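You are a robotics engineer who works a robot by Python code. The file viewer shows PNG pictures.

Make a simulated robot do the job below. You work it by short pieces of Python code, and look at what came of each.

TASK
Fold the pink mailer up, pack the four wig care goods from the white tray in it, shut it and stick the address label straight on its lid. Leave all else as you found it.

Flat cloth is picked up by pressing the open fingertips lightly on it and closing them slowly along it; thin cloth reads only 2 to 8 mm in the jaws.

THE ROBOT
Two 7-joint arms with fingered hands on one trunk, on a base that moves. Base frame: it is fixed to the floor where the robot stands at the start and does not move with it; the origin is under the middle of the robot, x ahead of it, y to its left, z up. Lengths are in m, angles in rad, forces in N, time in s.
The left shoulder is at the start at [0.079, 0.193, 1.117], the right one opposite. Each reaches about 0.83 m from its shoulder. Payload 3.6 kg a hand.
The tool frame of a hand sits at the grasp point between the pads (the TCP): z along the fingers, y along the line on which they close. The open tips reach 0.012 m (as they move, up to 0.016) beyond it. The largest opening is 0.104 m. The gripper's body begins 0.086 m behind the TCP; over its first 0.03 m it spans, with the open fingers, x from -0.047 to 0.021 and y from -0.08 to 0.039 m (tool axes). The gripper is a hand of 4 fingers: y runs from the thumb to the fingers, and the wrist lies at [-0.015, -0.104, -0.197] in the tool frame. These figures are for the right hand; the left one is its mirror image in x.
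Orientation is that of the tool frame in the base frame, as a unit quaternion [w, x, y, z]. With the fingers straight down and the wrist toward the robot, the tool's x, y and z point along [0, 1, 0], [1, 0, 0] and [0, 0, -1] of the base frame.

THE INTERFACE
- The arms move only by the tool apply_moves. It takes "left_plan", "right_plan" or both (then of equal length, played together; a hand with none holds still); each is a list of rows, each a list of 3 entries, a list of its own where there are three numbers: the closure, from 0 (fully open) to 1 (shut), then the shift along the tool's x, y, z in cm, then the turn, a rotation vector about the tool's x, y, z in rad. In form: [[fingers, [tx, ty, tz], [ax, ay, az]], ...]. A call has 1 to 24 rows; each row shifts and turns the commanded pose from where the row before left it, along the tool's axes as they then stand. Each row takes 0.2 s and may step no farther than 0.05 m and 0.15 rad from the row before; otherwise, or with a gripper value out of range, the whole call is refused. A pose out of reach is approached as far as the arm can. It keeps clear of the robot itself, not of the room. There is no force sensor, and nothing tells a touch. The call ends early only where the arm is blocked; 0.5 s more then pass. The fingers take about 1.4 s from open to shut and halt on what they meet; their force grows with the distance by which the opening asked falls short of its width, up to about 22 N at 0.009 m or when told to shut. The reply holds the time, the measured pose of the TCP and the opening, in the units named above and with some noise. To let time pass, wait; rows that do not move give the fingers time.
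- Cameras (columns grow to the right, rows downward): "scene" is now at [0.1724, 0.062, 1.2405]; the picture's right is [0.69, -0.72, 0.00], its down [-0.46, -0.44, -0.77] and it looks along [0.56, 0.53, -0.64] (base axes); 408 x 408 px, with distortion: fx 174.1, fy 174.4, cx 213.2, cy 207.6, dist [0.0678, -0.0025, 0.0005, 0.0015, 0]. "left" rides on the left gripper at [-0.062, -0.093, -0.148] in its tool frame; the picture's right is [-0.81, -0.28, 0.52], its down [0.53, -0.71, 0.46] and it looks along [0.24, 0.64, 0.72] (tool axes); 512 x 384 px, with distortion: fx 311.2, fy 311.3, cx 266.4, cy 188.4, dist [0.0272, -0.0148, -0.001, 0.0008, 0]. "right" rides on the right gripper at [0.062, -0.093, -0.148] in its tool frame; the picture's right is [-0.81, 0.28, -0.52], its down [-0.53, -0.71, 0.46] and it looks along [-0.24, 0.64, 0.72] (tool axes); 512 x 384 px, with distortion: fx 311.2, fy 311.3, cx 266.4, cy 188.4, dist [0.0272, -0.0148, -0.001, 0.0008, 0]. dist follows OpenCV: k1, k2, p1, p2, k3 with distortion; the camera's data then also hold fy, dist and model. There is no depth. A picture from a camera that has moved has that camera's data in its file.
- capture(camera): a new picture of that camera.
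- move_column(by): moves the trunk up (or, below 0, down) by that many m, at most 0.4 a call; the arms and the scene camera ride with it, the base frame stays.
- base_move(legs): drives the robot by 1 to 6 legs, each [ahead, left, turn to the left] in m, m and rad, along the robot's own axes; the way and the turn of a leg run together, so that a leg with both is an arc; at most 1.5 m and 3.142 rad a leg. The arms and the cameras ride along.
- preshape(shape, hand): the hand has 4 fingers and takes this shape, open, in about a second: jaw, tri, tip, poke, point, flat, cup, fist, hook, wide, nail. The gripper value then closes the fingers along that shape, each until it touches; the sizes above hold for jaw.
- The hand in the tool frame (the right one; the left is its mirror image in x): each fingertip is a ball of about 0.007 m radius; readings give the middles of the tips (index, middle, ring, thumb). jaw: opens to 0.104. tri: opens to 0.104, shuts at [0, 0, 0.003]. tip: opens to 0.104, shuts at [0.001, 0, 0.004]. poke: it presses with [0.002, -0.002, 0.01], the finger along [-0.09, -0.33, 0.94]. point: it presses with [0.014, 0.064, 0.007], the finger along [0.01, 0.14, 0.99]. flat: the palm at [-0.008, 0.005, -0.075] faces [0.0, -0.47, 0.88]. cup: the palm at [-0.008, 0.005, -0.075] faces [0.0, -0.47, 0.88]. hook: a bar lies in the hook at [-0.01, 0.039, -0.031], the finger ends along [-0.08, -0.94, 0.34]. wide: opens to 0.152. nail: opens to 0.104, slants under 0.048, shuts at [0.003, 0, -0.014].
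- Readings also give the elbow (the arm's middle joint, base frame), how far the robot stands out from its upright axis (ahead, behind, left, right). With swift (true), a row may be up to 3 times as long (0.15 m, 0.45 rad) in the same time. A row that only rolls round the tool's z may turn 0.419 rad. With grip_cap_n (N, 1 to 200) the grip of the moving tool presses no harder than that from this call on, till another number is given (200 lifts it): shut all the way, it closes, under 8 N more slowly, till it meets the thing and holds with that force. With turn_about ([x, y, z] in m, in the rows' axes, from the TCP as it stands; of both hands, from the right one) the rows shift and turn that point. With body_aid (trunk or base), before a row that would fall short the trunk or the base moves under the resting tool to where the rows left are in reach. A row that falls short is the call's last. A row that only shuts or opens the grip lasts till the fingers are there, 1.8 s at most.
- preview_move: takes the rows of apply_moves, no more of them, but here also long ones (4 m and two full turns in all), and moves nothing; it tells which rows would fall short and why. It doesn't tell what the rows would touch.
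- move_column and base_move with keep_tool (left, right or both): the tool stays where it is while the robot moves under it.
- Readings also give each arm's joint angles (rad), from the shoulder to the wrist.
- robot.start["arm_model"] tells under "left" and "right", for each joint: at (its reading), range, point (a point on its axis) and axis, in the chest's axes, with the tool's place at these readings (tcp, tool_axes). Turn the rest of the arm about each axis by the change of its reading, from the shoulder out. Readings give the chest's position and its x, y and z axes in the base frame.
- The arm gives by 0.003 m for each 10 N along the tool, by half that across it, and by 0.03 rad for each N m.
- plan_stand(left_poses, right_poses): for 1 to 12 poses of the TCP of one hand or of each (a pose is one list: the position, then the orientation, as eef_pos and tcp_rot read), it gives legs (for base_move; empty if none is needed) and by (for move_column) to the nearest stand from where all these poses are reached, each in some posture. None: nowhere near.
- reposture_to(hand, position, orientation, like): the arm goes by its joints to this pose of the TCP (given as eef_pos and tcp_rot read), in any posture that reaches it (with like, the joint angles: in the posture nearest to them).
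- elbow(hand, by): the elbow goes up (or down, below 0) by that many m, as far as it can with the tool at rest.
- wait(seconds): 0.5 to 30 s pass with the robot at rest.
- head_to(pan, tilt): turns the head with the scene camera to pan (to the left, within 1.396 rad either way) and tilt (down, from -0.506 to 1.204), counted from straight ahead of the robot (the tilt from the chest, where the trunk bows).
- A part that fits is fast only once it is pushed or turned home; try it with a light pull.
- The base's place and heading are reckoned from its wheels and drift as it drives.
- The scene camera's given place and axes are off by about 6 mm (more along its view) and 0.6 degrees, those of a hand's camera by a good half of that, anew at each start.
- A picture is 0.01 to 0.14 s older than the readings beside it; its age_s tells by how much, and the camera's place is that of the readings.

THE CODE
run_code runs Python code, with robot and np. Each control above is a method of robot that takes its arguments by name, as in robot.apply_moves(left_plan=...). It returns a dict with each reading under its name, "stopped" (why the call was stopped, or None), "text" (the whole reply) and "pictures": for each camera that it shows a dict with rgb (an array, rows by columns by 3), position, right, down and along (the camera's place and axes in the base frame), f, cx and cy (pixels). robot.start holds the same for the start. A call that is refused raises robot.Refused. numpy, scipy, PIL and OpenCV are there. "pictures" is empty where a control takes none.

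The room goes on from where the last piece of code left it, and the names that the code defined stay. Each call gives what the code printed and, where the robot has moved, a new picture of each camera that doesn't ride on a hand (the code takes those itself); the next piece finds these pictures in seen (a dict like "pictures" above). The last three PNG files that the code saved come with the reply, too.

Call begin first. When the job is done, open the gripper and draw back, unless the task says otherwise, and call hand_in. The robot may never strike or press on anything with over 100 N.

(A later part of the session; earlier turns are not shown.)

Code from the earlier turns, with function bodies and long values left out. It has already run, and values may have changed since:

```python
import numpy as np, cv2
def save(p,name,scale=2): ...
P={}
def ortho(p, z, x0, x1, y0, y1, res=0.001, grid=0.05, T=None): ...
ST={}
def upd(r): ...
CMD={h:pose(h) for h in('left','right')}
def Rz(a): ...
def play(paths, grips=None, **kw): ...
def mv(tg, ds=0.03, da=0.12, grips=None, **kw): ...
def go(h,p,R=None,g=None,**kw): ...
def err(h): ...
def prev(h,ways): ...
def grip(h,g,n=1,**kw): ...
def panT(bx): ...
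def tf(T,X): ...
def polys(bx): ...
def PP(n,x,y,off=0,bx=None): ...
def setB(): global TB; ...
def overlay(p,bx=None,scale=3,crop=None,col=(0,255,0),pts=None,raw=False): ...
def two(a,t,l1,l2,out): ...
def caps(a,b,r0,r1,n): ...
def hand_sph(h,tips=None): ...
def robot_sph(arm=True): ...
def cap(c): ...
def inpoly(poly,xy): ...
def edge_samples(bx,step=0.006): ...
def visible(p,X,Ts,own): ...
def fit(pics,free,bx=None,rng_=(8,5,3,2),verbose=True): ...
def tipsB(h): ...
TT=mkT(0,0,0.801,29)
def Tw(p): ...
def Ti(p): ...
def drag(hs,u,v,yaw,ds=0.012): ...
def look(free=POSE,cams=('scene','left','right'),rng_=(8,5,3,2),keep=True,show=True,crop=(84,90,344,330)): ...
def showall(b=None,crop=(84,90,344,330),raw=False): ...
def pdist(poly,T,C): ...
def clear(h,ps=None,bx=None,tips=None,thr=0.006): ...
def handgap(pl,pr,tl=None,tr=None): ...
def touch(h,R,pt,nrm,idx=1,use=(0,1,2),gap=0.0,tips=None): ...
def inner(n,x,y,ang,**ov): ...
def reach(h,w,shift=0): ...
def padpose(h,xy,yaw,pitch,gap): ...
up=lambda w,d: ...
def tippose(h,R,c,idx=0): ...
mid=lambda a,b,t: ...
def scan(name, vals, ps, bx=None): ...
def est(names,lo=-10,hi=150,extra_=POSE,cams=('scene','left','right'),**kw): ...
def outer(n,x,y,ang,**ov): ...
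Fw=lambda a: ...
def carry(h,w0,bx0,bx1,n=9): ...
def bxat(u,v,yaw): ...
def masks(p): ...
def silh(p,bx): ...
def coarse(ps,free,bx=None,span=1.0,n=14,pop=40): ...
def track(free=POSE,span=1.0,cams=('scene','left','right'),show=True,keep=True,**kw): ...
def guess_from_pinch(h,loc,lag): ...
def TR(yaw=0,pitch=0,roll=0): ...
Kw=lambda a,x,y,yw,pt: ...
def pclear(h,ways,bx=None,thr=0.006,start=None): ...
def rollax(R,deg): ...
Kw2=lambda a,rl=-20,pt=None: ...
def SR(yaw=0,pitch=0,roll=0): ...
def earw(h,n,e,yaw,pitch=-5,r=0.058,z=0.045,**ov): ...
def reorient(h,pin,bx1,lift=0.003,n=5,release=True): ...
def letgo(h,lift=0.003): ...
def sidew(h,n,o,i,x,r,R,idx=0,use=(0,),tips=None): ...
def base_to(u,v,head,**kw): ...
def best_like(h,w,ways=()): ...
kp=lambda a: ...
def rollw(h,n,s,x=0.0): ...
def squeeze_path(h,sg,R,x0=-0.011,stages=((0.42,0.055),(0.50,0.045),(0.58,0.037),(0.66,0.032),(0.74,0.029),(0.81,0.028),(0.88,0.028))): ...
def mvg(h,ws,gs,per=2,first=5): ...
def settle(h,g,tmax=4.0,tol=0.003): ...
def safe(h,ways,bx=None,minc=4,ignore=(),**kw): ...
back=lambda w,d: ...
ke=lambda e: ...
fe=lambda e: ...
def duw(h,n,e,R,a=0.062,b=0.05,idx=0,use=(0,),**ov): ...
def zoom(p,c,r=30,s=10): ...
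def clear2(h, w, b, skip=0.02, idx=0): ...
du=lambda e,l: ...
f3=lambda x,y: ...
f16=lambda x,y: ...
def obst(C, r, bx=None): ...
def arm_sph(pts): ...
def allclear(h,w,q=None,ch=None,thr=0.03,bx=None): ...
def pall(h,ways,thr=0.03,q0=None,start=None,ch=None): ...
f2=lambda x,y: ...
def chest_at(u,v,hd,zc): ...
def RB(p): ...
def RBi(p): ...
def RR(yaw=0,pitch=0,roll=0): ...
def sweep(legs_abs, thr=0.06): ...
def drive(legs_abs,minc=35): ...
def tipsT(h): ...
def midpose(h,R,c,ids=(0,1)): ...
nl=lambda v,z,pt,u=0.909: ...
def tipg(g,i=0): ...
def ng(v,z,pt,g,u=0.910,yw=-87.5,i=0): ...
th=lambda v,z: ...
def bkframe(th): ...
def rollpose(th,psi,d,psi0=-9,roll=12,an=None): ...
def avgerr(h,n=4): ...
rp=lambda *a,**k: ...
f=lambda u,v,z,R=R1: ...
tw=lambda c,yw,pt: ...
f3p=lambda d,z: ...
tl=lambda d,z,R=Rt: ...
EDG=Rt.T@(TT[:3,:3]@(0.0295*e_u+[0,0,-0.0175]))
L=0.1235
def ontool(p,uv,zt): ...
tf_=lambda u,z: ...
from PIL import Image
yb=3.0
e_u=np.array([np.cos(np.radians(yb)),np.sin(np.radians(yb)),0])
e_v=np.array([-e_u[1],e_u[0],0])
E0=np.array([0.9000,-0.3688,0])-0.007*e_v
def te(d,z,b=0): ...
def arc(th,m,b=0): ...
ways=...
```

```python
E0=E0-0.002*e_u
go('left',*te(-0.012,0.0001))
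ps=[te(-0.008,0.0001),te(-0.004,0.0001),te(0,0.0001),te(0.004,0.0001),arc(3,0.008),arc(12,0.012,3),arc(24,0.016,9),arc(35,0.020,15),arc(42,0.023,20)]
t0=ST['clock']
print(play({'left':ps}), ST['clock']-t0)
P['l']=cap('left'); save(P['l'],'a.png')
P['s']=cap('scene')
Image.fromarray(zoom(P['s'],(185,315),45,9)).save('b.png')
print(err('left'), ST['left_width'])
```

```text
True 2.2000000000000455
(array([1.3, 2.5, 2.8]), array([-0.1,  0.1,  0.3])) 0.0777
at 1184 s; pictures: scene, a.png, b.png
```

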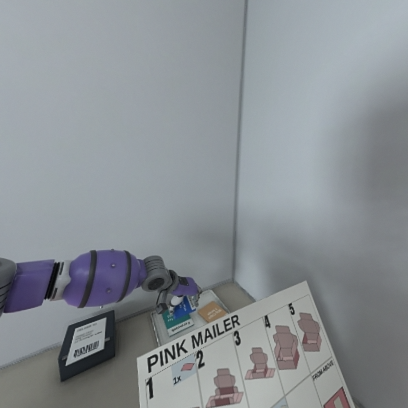

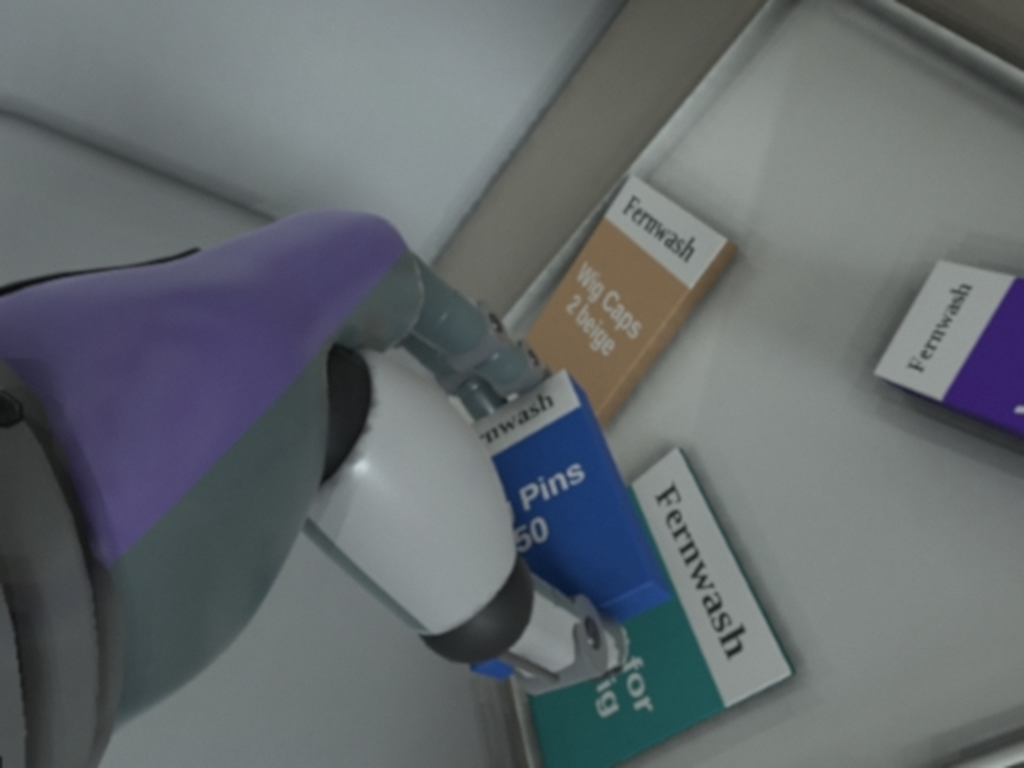

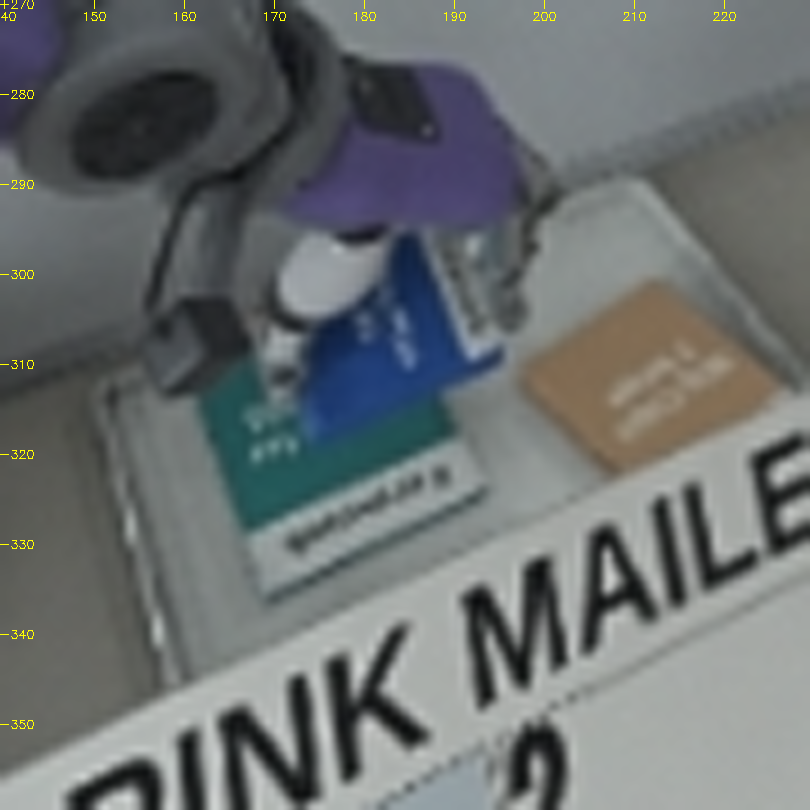

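```python
Image.fromarray(ortho(P['l'],0.007,0.70,1.10,-0.62,-0.22,0.00045,0.02,T=TT)).save('c.png')
print(tipsT('left'))
```

```text
[[ 0.9172 -0.419   0.0848]
 [ 0.9326 -0.4154  0.0918]
 [ 0.9207 -0.3686  0.1627]
 [ 0.9187 -0.3321  0.0885]]
at 1184 s; pictures: c.png
```

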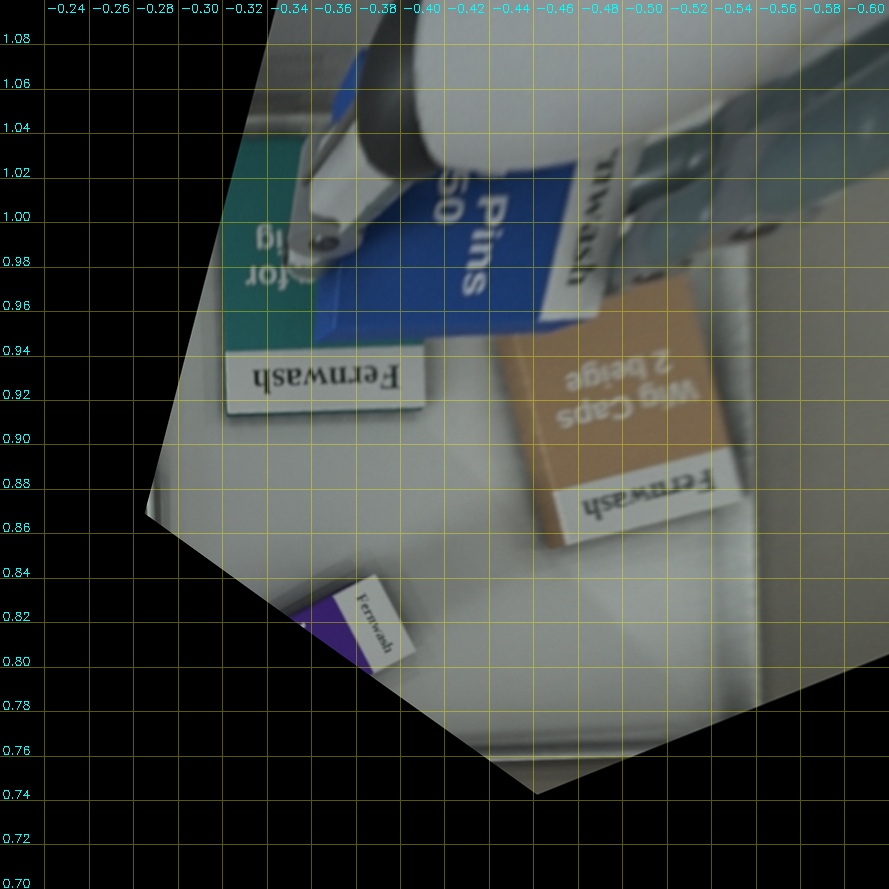

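```python
import linecache
ks=[k for k in linecache.cache if k.startswith('code') or 'code' in k[:8]]
import re
ks=sorted([k for k in ks if re.search(r'\d+',k)],key=lambda k:int(re.search(r'\d+',k).group()))
print(ks[-5:])
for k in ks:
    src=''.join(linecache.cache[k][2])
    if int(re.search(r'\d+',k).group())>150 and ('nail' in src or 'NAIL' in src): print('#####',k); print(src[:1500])
```

```text
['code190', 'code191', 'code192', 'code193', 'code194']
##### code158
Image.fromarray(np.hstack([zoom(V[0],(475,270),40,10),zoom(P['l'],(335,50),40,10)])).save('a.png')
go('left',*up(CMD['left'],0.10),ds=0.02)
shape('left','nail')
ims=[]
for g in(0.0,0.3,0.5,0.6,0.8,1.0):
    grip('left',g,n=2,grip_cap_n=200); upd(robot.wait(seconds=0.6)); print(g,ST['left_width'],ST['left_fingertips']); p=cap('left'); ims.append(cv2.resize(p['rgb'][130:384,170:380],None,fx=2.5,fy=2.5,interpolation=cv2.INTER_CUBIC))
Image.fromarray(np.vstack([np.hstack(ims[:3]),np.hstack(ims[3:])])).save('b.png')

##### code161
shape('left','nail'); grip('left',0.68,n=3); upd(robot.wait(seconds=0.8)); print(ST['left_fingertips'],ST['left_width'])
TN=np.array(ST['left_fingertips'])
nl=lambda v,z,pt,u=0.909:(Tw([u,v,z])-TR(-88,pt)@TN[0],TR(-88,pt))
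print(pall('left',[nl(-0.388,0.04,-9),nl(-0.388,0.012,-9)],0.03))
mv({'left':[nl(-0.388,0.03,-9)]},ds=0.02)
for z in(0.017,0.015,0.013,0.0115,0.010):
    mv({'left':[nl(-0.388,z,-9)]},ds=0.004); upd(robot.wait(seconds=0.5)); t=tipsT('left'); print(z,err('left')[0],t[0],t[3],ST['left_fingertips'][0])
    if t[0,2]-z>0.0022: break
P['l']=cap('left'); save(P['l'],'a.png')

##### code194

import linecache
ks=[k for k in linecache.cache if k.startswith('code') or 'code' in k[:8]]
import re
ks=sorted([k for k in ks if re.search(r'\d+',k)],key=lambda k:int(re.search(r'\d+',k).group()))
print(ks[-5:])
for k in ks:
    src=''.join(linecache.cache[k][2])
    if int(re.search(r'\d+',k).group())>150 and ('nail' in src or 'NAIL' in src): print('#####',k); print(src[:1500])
at 1184 s; pictures: none, as the robot has not moved
```

```python
yb=1.0
e_u=np.array([np.cos(np.radians(yb)),np.sin(np.radians(yb)),0]); e_v=np.array([-e_u[1],e_u[0],0])
E0=np.array([0.915,-0.356,0])
def te(d,z,b=0):
    R=TR(-90+yb,0.5,b); return (Tw(E0+d*e_u+[0,0,z])-R@EDG,R)
mv({'left':[te(-0.008,0.07)]},ds=0.015); upd(robot.wait(seconds=0.5))
P['l']=cap('left'); Image.fromarray(ortho(P['l'],0.007,0.72,1.08,-0.60,-0.24,0.0004,0.02,T=TT)).save('a.png')
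Image.fromarray(ortho(P['l'],0.029,0.72,1.08,-0.60,-0.24,0.0004,0.02,T=TT)).save('b.png')
print(tipsT('left'))
```

```text
[[ 0.8718 -0.4014  0.0839]
 [ 0.8878 -0.3993  0.0866]
 [ 0.904  -0.3513  0.1563]
 [ 0.8782 -0.3141  0.0871]]
at 1185 s; pictures: scene, a.png, b.png
```

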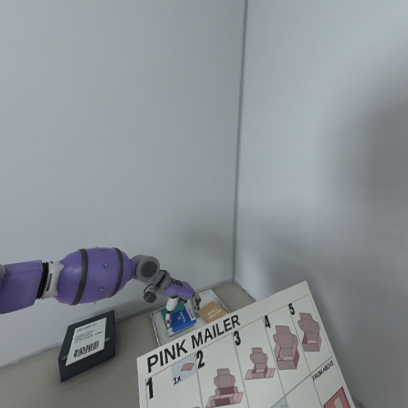

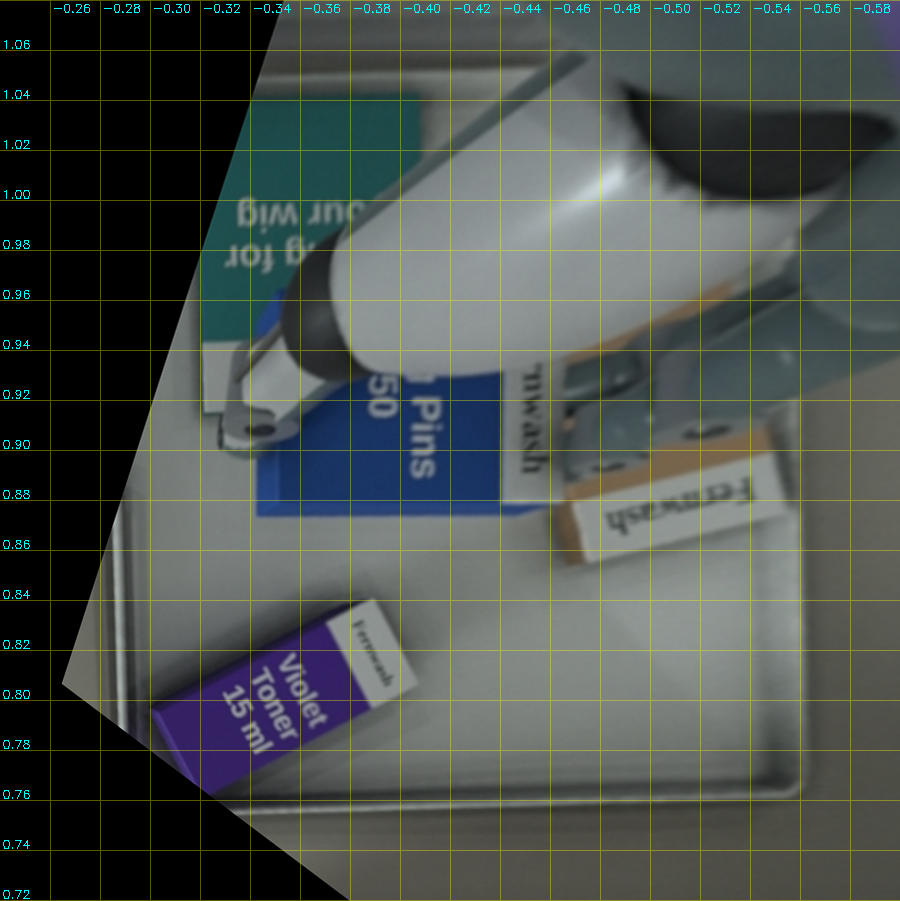

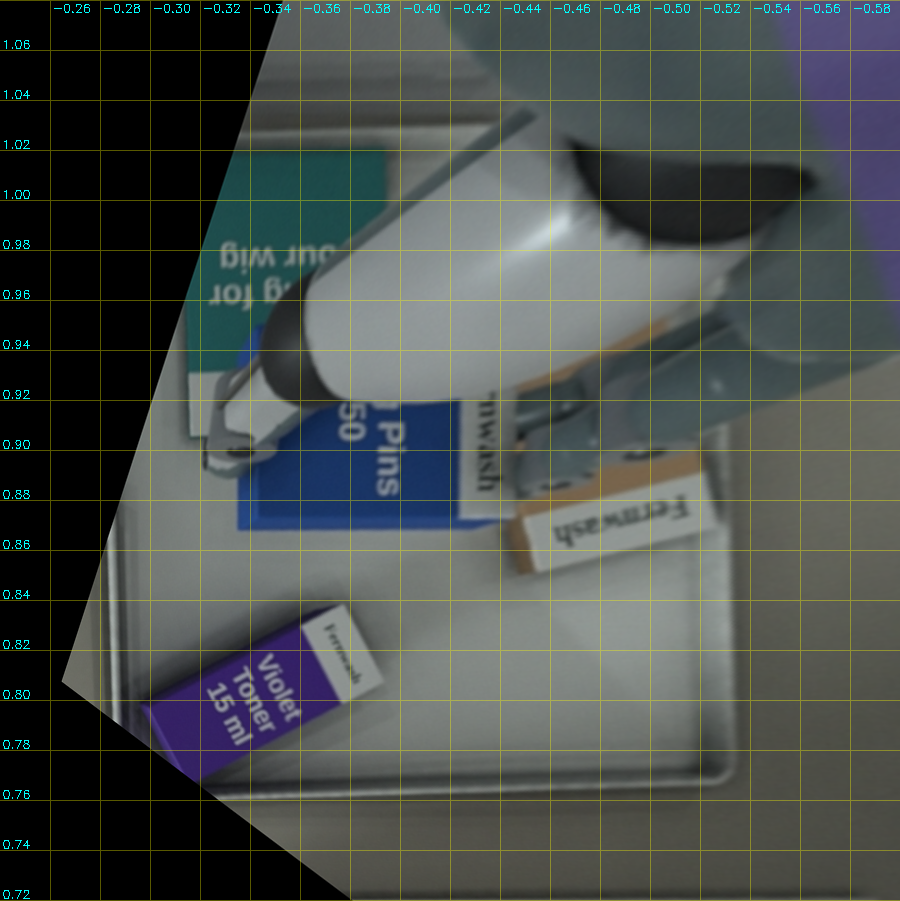

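```python
mv({'left':[te(-0.011,0.006)]},ds=0.015); mv({'left':[te(-0.011,0.0)]},ds=0.003)
grip('left',0.1,n=3); upd(robot.wait(seconds=0.5)); print(tipsT('left'))
go('left',*up(CMD['left'],0.05),ds=0.015)
safe('left',[(Tw([0.90,-0.36,0.16]),TR(-88,0))],ignore=('card',)); upd(robot.wait(seconds=0.5))
P['l']=cap('left'); Image.fromarray(ortho(P['l'],0.016,0.72,1.08,-0.60,-0.24,0.0004,0.02,T=TT)).save('a.png')
print(ST['left_fingertips'])
```

```text
[[ 0.8684 -0.4103  0.0156]
 [ 0.8849 -0.4097  0.0154]
 [ 0.9008 -0.3488  0.0748]
 [ 0.8755 -0.3014  0.0157]]
[[-0.0091, 0.0542, 0.0041], [0.0074, 0.0539, 0.0043], [0.0243, -0.0064, -0.0554], [-0.0003, -0.0546, 0.0034]]
at 1193 s; pictures: scene, a.png
```

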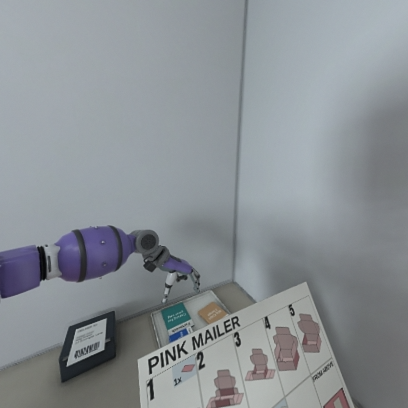

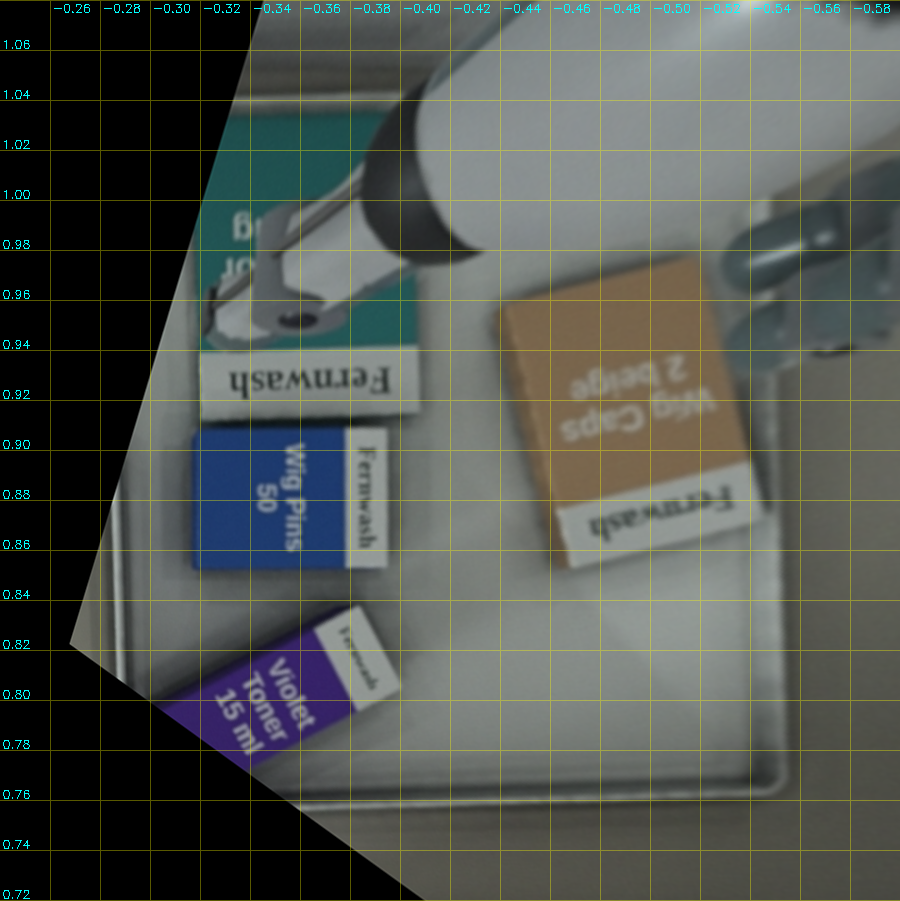

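```python
def gp(c,yaw,z,along=0,pitch=0.5,lat=0):
    a=np.radians(yaw); return (Tw([c[0]+along*np.cos(a)-lat*np.sin(a),c[1]+along*np.sin(a)+lat*np.cos(a)-0.002,z]),TR(yaw-90,pitch))
C=(0.915,-0.4935)
grip('left',0.15,n=1)
ways=[gp(C,13.7,0.06,0.012),gp(C,13.7,0.0145,0.012)]
print(pall('left',ways,0.04)); print(prev('left',ways)[:100])
mv({'left':ways[:1]}); mv({'left':[gp(C,13.7,0.028,0.012)]},ds=0.012); upd(robot.wait(seconds=0.5))
print(tipsT('left')); P['l']=cap('left'); save(P['l'],'a.png')
```

```text
({'table': ('th', 0, 1)}, 0.75, array([ 1.76,  0.79, -1.7 ,  0.78,  1.95, -0.57, -0.43]))
every row is in reach
left fingertips at the last pose, as now bent (base frame): [[1.074, -0.019, 0
[[ 0.9319 -0.5443  0.0258]
 [ 0.9492 -0.5399  0.0253]
 [ 0.9515 -0.4792  0.0839]
 [ 0.9168 -0.4425  0.0255]]
at 1197 s; pictures: scene, a.png
```

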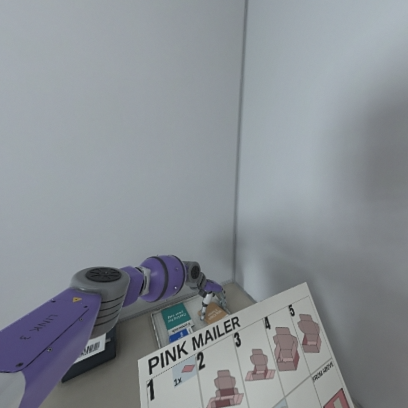

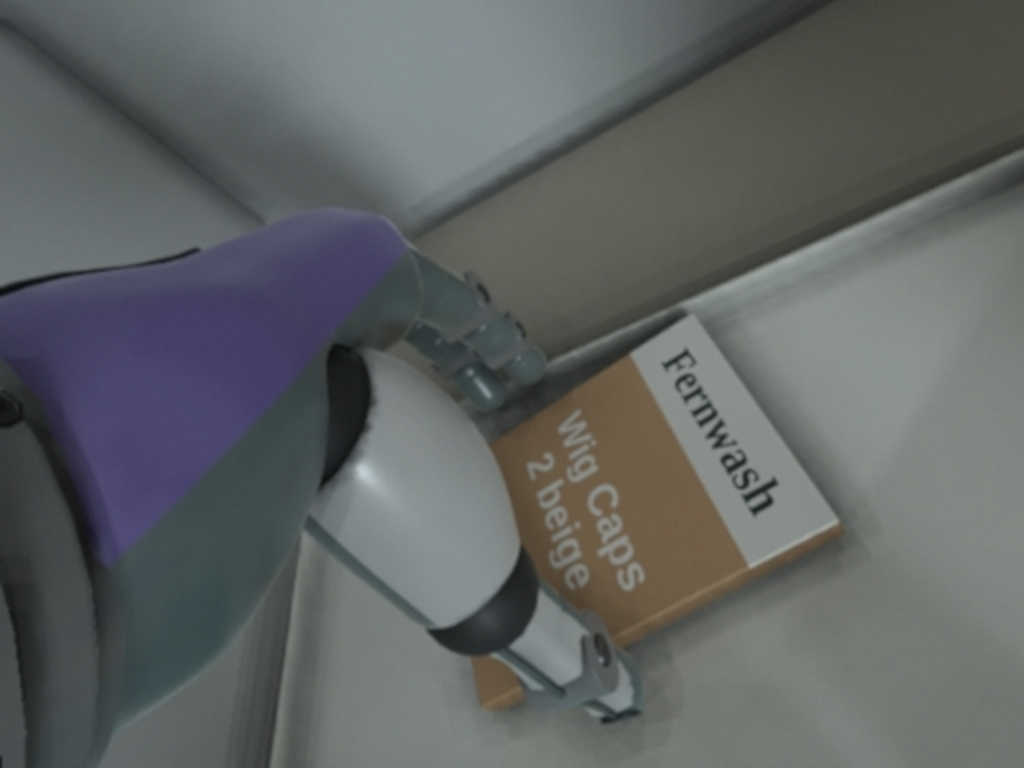

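```python
mv({'left':[gp(C,13.7,0.0145,0.012,lat=0.001)]},ds=0.005); print(tipsT('left'),err('left'))
grip('left',1.0,n=1,grip_cap_n=8); upd(robot.wait(seconds=0.5)); print(ST['left_width'],tipsT('left'))
C2=(0.929,-0.473)
mv({'left':[gp(C,13.7,0.0175,0.012,lat=0.001),gp(C2,4,0.0175,0.012),gp(C2,4,0.0148,0.012)]},ds=0.004,da=0.04); print(ST['left_width'],tipsT('left'))
P['l']=cap('left'); save(P['l'],'a.png'); Image.fromarray(ortho(P['l'],0.016,0.84,1.04,-0.56,-0.36,0.00025,0.01,T=TT)).save('b.png')
```

```text
[[ 0.9308 -0.5421  0.0131]
 [ 0.9482 -0.5378  0.0126]
 [ 0.9505 -0.4769  0.0711]
 [ 0.9157 -0.4403  0.0126]] (array([0.6, 1.9, 1.9]), array([-0. , -0.2,  0.1]))
0.076 [[ 0.9309 -0.5355  0.0123]
 [ 0.9471 -0.5306  0.0134]
 [ 0.95   -0.4762  0.0781]
 [ 0.9163 -0.4458  0.0126]]
0.0767 [[ 0.936  -0.5172  0.0128]
 [ 0.9538 -0.5146  0.0138]
 [ 0.9669 -0.4652  0.0825]
 [ 0.9377 -0.4258  0.0126]]
at 1202 s; pictures: scene, a.png, b.png
```

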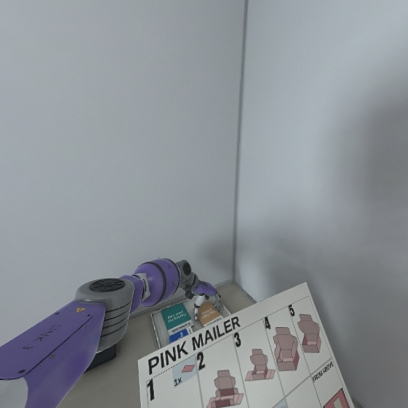

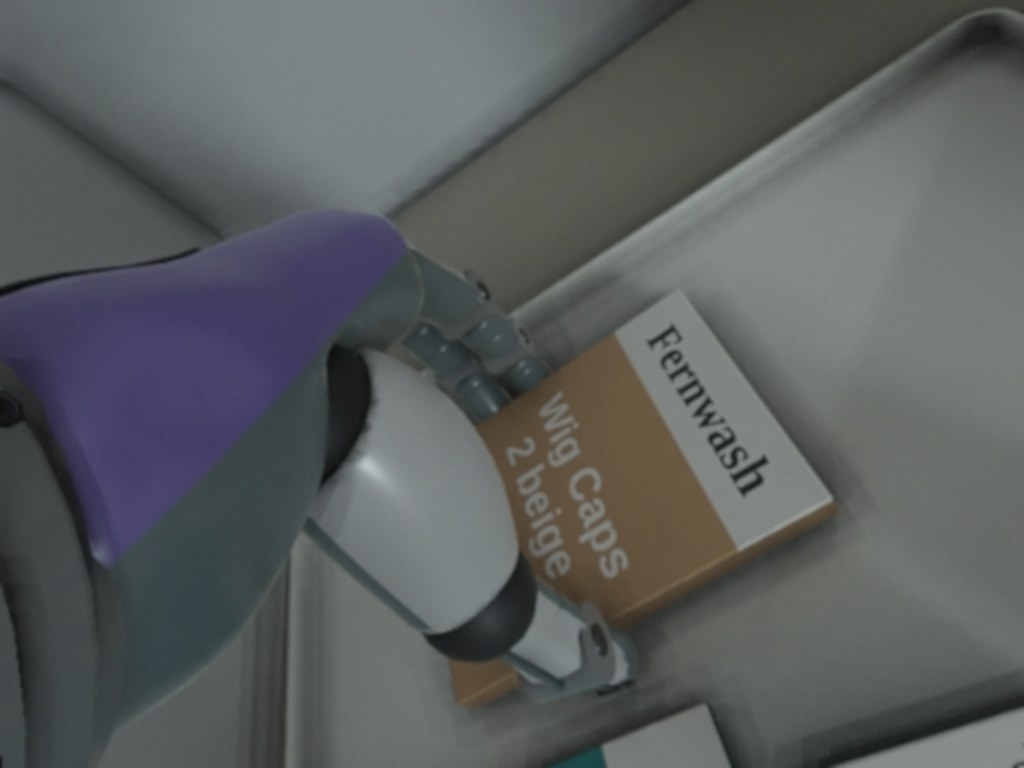

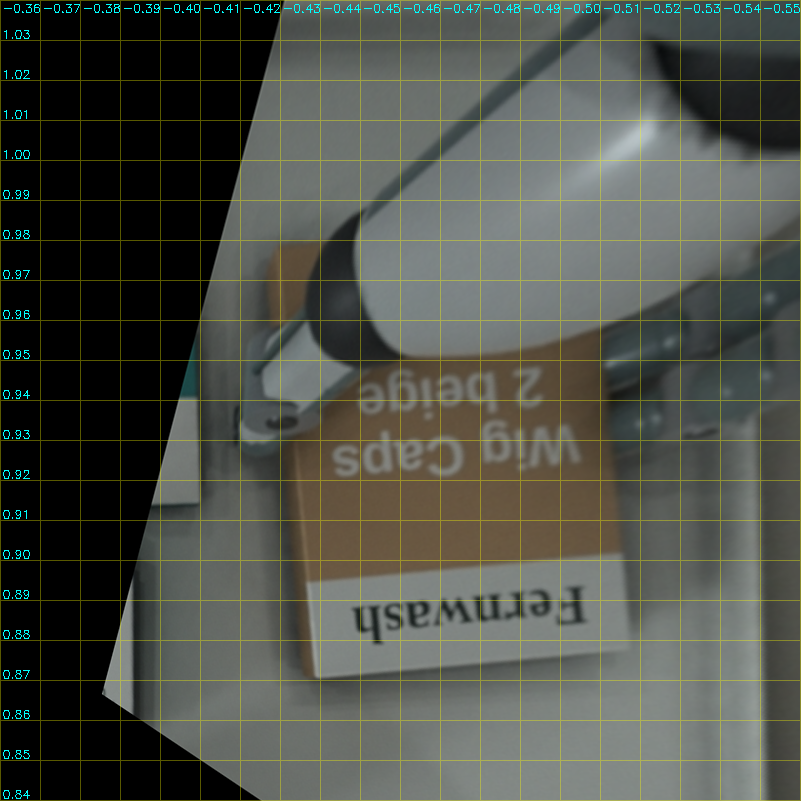

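```python
grip('left',0.15,n=2); upd(robot.wait(seconds=0.5))
go('left',*up(CMD['left'],0.012),ds=0.006)
TF=np.array(ST['left_fingertips']); FM=(TF[0]+TF[1])/2
def fpz(u,v,z,yaw,pt=-7): 
    R=TR(yaw-90,pt); return (Tw([u,v-0.002,z-0.002])-R@FM,R)
# right edge of the caps at u=0.931: v=-0.5135
mv({'left':[fpz(0.932,-0.528,0.026,4),fpz(0.932,-0.528,0.0132,4)]},ds=0.005,da=0.05); print(tipsT('left'))
mv({'left':[fpz(0.931,-0.5062,0.0132,4)]},ds=0.003); print(tipsT('left'))
mv({'left':[fpz(0.931,-0.512,0.0132,4),fpz(0.931,-0.512,0.05,4)]},ds=0.008)
safe('left',[(Tw([0.91,-0.40,0.13]),TR(-88,0))],ignore=('card',)); upd(robot.wait(seconds=0.5))
P['l']=cap('left'); Image.fromarray(np.hstack([ortho(P['l'],z,0.83,1.07,-0.52,-0.30,0.0003,0.01,T=TT) for z in (0.007,0.016)])).save('a.png')
```

```text
[[ 0.9241 -0.5285  0.0122]
 [ 0.9418 -0.5281  0.0124]
 [ 0.9535 -0.4761  0.0791]
 [ 0.9247 -0.4269  0.0254]]
[[ 0.9231 -0.506   0.0135]
 [ 0.9407 -0.5056  0.0137]
 [ 0.9524 -0.4534  0.0803]
 [ 0.9235 -0.4044  0.0265]]
at 1212 s; pictures: scene, a.png
```

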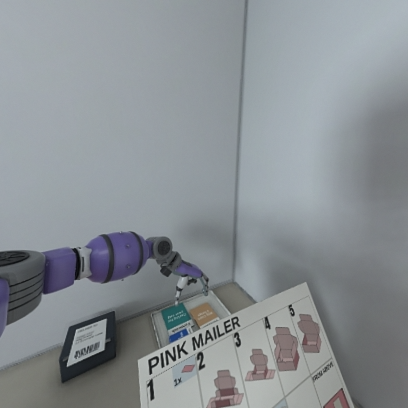

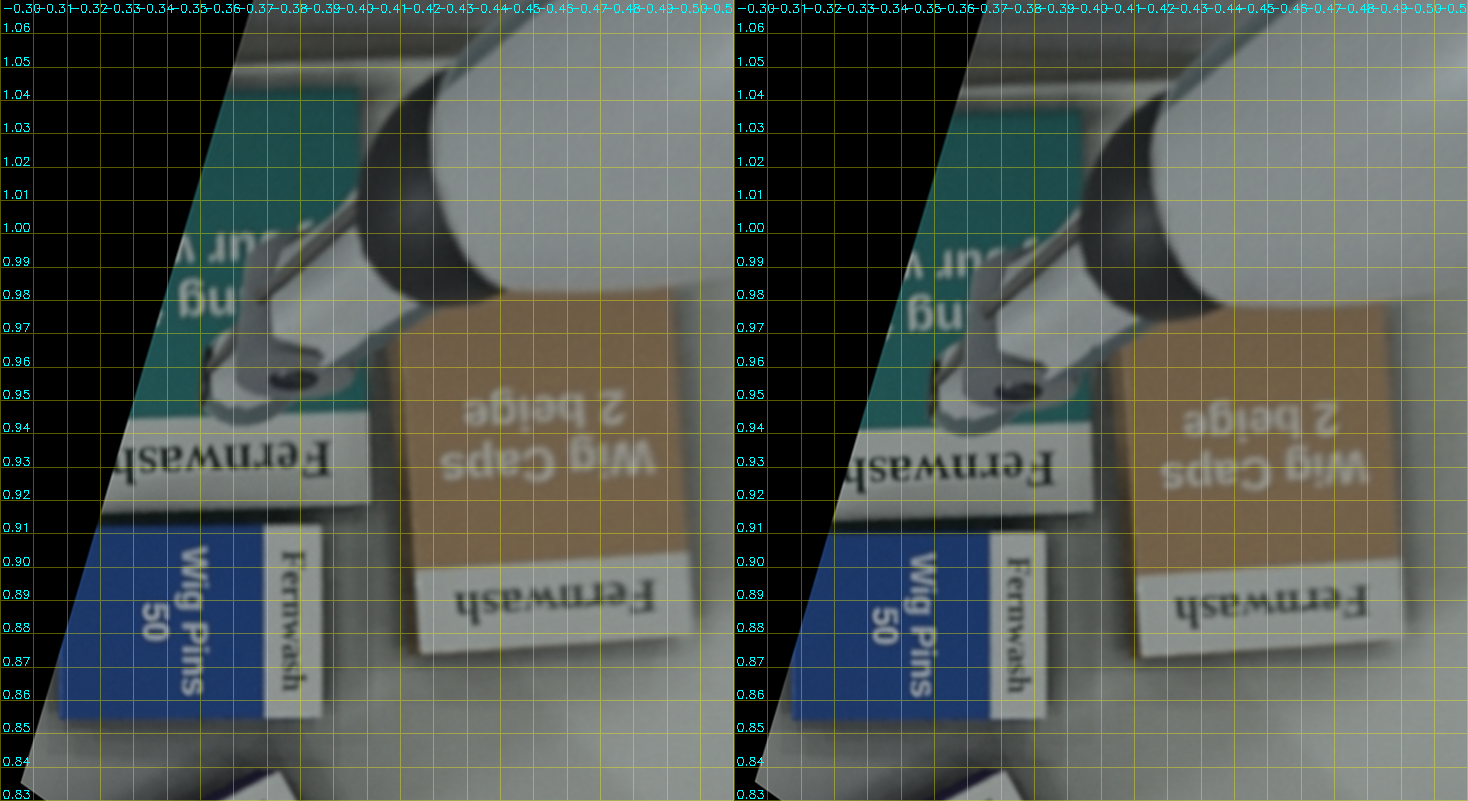

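```python
grip('left',0.18,n=1)
mv({'left':[te(-0.010,0.05)]}); mv({'left':[te(-0.010,0.0005)]},ds=0.01); print(tipsT('left'),err('left'))
grip('left',1.0,n=1,grip_cap_n=18); upd(robot.wait(seconds=0.5)); print(ST['left_width'])
mv({'left':[te(-0.013,0.006)]},ds=0.003); upd(robot.wait(seconds=0.5))
P['l']=cap('left'); save(P['l'],'a.png')
Image.fromarray(ortho(P['l'],0.010,0.83,0.97,-0.44,-0.30,0.00016,0.01,T=TT)).save('b.png')
for z in [0.003,0.002,0.001,0.0,-0.001]:
    go('left',*te(-0.013,z)); print(z, avgerr('left',3))
go('left',*te(-0.013,0.002))
```

```text
[[ 0.8686 -0.405   0.0159]
 [ 0.8862 -0.4046  0.0171]
 [ 0.9007 -0.3469  0.0766]
 [ 0.8752 -0.3042  0.0167]] (array([-0.2,  1.8,  2.5]), array([ 0.2, -0.1,  0.3]))
0.071
0.003 [1.79 2.11 2.1 ]
0.002 [1.55 3.96 2.17]
0.001 [1.49 2.96 1.2 ]
0.0 [1.52 2.95 2.2 ]
-0.001 [1.13 3.27 2.33]
at 1229 s; pictures: scene, a.png, b.png
```

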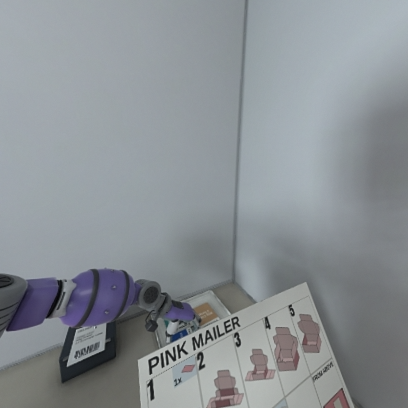

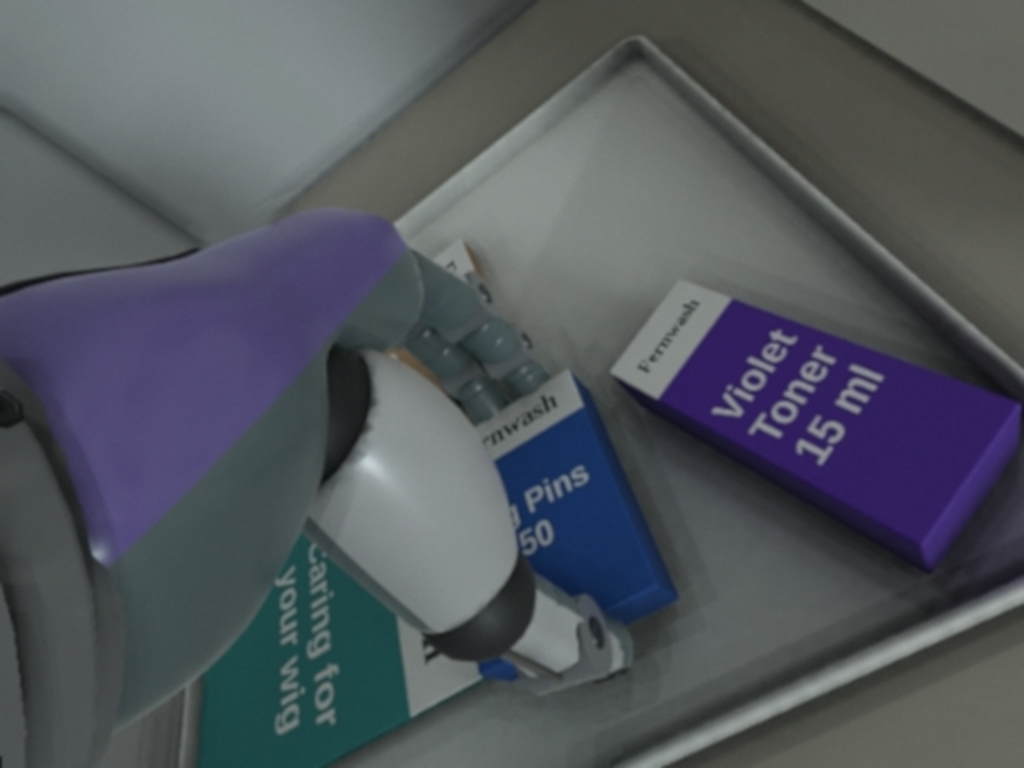

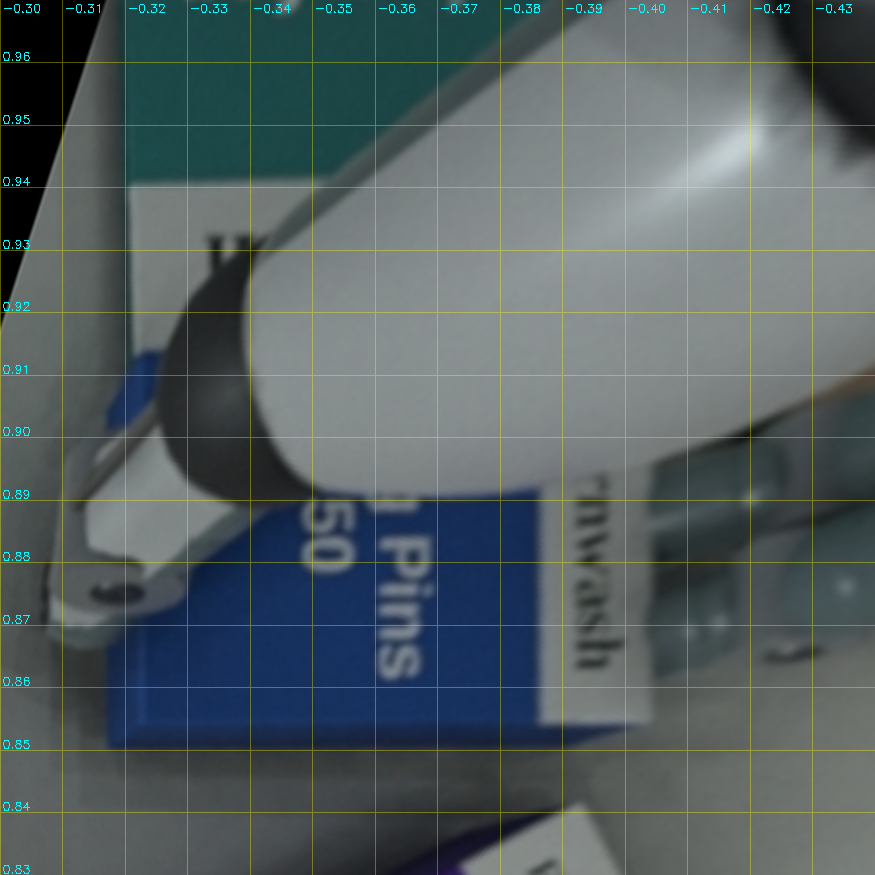

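```python
yb=1.5
e_u=np.array([np.cos(np.radians(yb)),np.sin(np.radians(yb)),0]); e_v=np.array([-e_u[1],e_u[0],0])
E0=np.array([0.913,-0.363,0]); LAT=0.0475
def sw(th,psi,m,z0=0.0,b=0):
    t=np.radians(th); Pv=E0+L*e_u-LAT*e_v
    E=Pv+m*e_u+Rz(psi)@(-(L*np.cos(t)+0.003*np.sin(t))*e_u+LAT*e_v)+[0,0,L*np.sin(t)+z0]
    R=TR(-90+2.3+psi,0.5,b); return (Tw(E)-R@EDG,R)
go('left',*sw(0,0,-0.009,0.002))
for z in [0.002,0.0,-0.001,-0.002,-0.003]:
    go('left',*sw(0,0,-0.009,z)); print(z, avgerr('left',5))
go('left',*sw(0,0,-0.009,0.001)); print(tipsT('left'))
W=[sw(0,0,-0.004),sw(0,0,0),sw(0,0,0.004),sw(16,0,0.009),sw(20,16,0.014),sw(22,21,0.015),sw(30,21,-0.012)]
for w in W: print(np.round(Ti(w[0]),4))
print(pall('left',W,0.05))
P['l']=cap('left'); save(P['l'],'a.png')
```

```text
0.002 [0.26 3.09 1.9 ]
0.0 [1.19 3.28 3.1 ]
-0.001 [0.65 3.33 2.44]
-0.002 [0.62 3.12 3.16]
-0.003 [0.77 1.91 5.2 ]
[[ 0.8684 -0.4038  0.0162]
 [ 0.8857 -0.4038  0.016 ]
 [ 0.9005 -0.3581  0.0859]
 [ 0.8736 -0.3196  0.0156]]
[ 0.8795 -0.3643  0.0175]
[ 0.8835 -0.3642  0.0175]
[ 0.8875 -0.3641  0.0175]
[ 0.8965 -0.3638  0.0515]
[ 0.8977 -0.4061  0.0597]
[ 0.9006 -0.4189  0.0638]
[ 0.8802 -0.4169  0.0792]
({'table': ('th', 6, 0)}, 0.68, array([ 2.03,  1.2 , -1.89,  1.56,  1.26, -0.63,  0.49]))
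at 1244 s; pictures: scene, a.png
```

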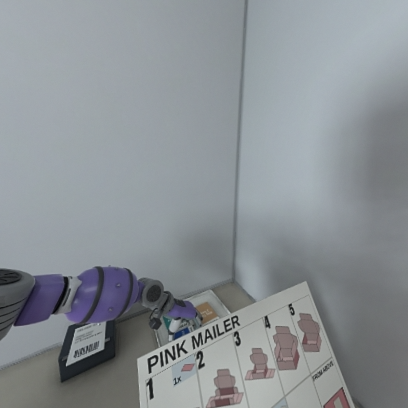

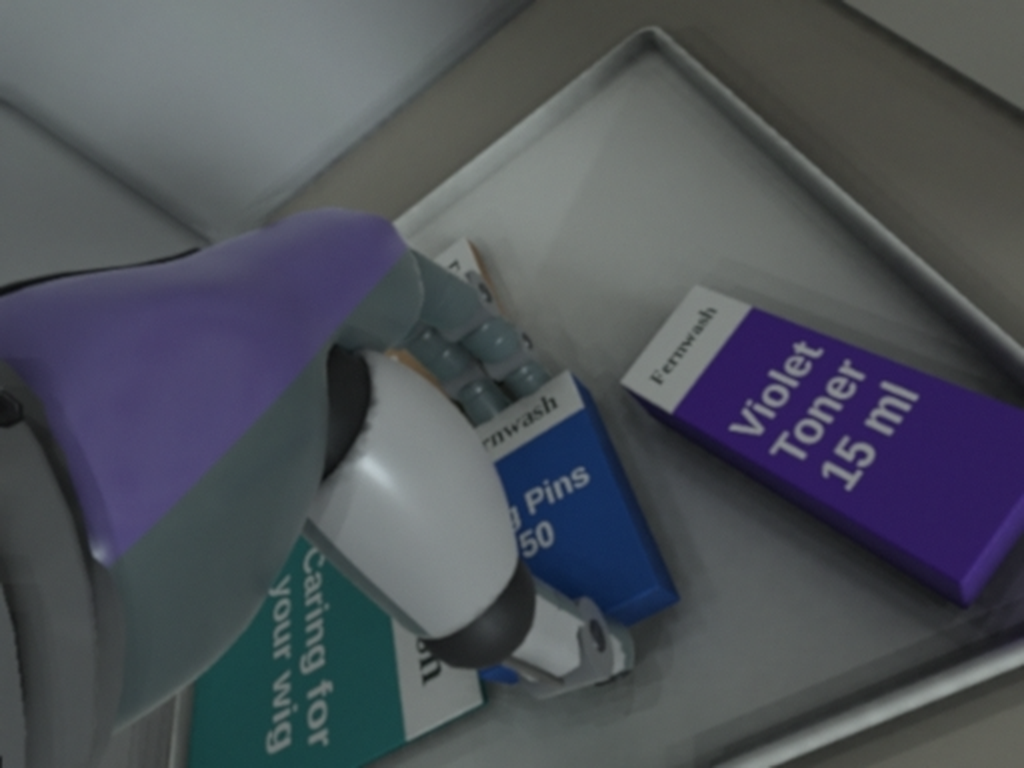

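```python
z0=-0.0002
go('left',*sw(0,0,-0.008,z0))
W=[sw(0,0,-0.004,z0),sw(0,0,0,z0),sw(0,0,0.0035,z0),sw(16,0,0.0085),sw(20,15,0.0135),sw(20,20,0.015),sw(20,20,0.005),sw(28,20,-0.012)]
t0=ST['clock']
print(play({'left':W},swift=True), ST['clock']-t0)
upd(robot.wait(seconds=0.5))
P['l']=cap('left'); save(P['l'],'a.png')
P['s']=cap('scene')
Image.fromarray(zoom(P['s'],(190,315),45,9)).save('b.png')
```

```text
True 2.0
at 1247 s; pictures: scene, a.png, b.png
```

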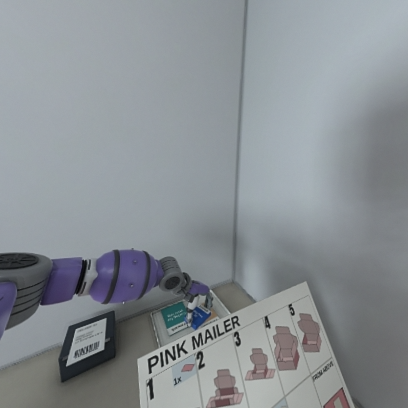

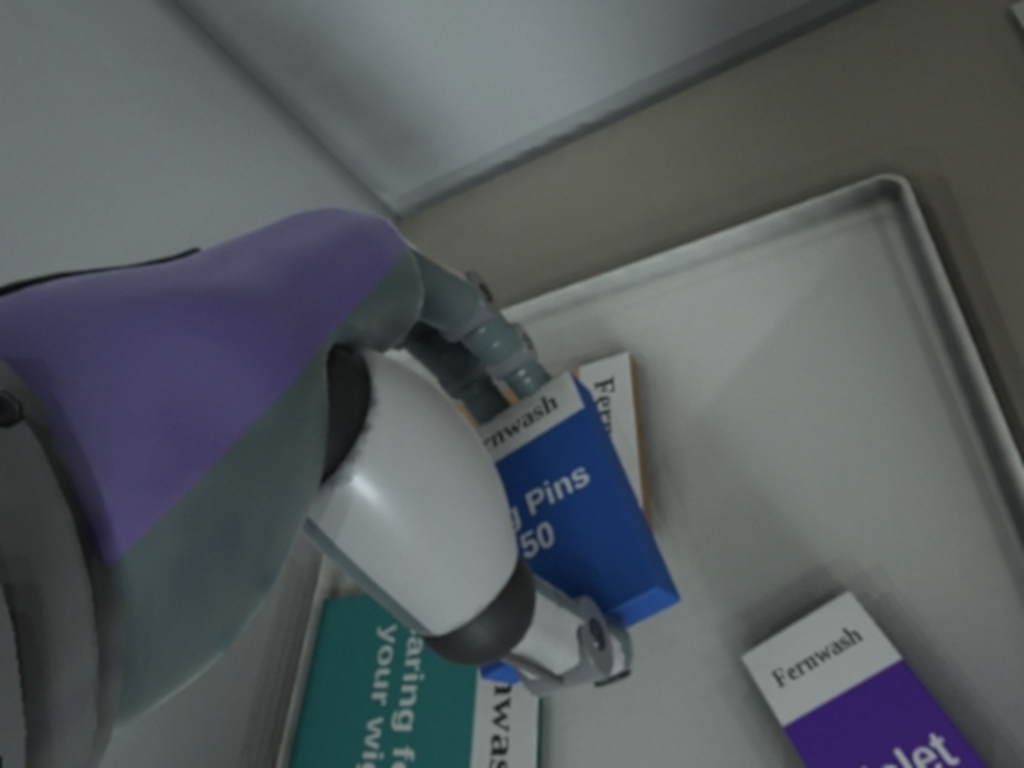

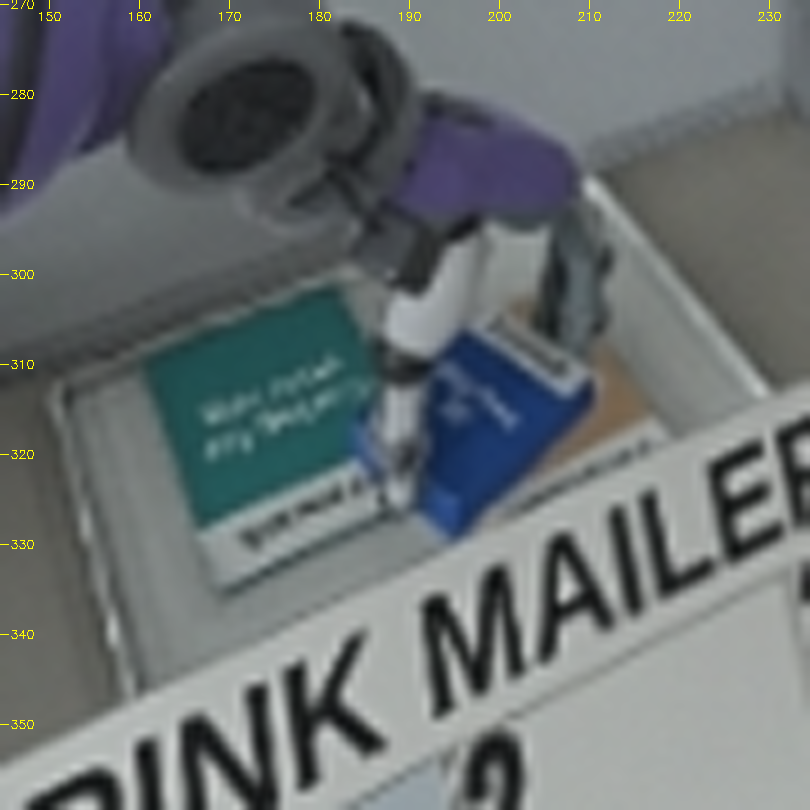

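```python
def view(u=0.87,v=-0.36,z=0.15,yaw=-88):
    safe('left',[(Tw([u,v,z]),TR(yaw,0))],ignore=('card',)); upd(robot.wait(seconds=0.5)); P['l']=cap('left'); return P['l']
Image.fromarray(ortho(P['l'],0.007,0.72,1.08,-0.60,-0.24,0.0004,0.02,T=TT)).save('a.png')
mv({'left':[sw(0,0,-0.035,0.06)]}); upd(robot.wait(seconds=0.5)); P['l']=cap('left')
Image.fromarray(ortho(P['l'],0.007,0.72,1.08,-0.60,-0.24,0.0004,0.02,T=TT)).save('b.png')
```

```text
at 1249 s; pictures: scene, a.png, b.png
```

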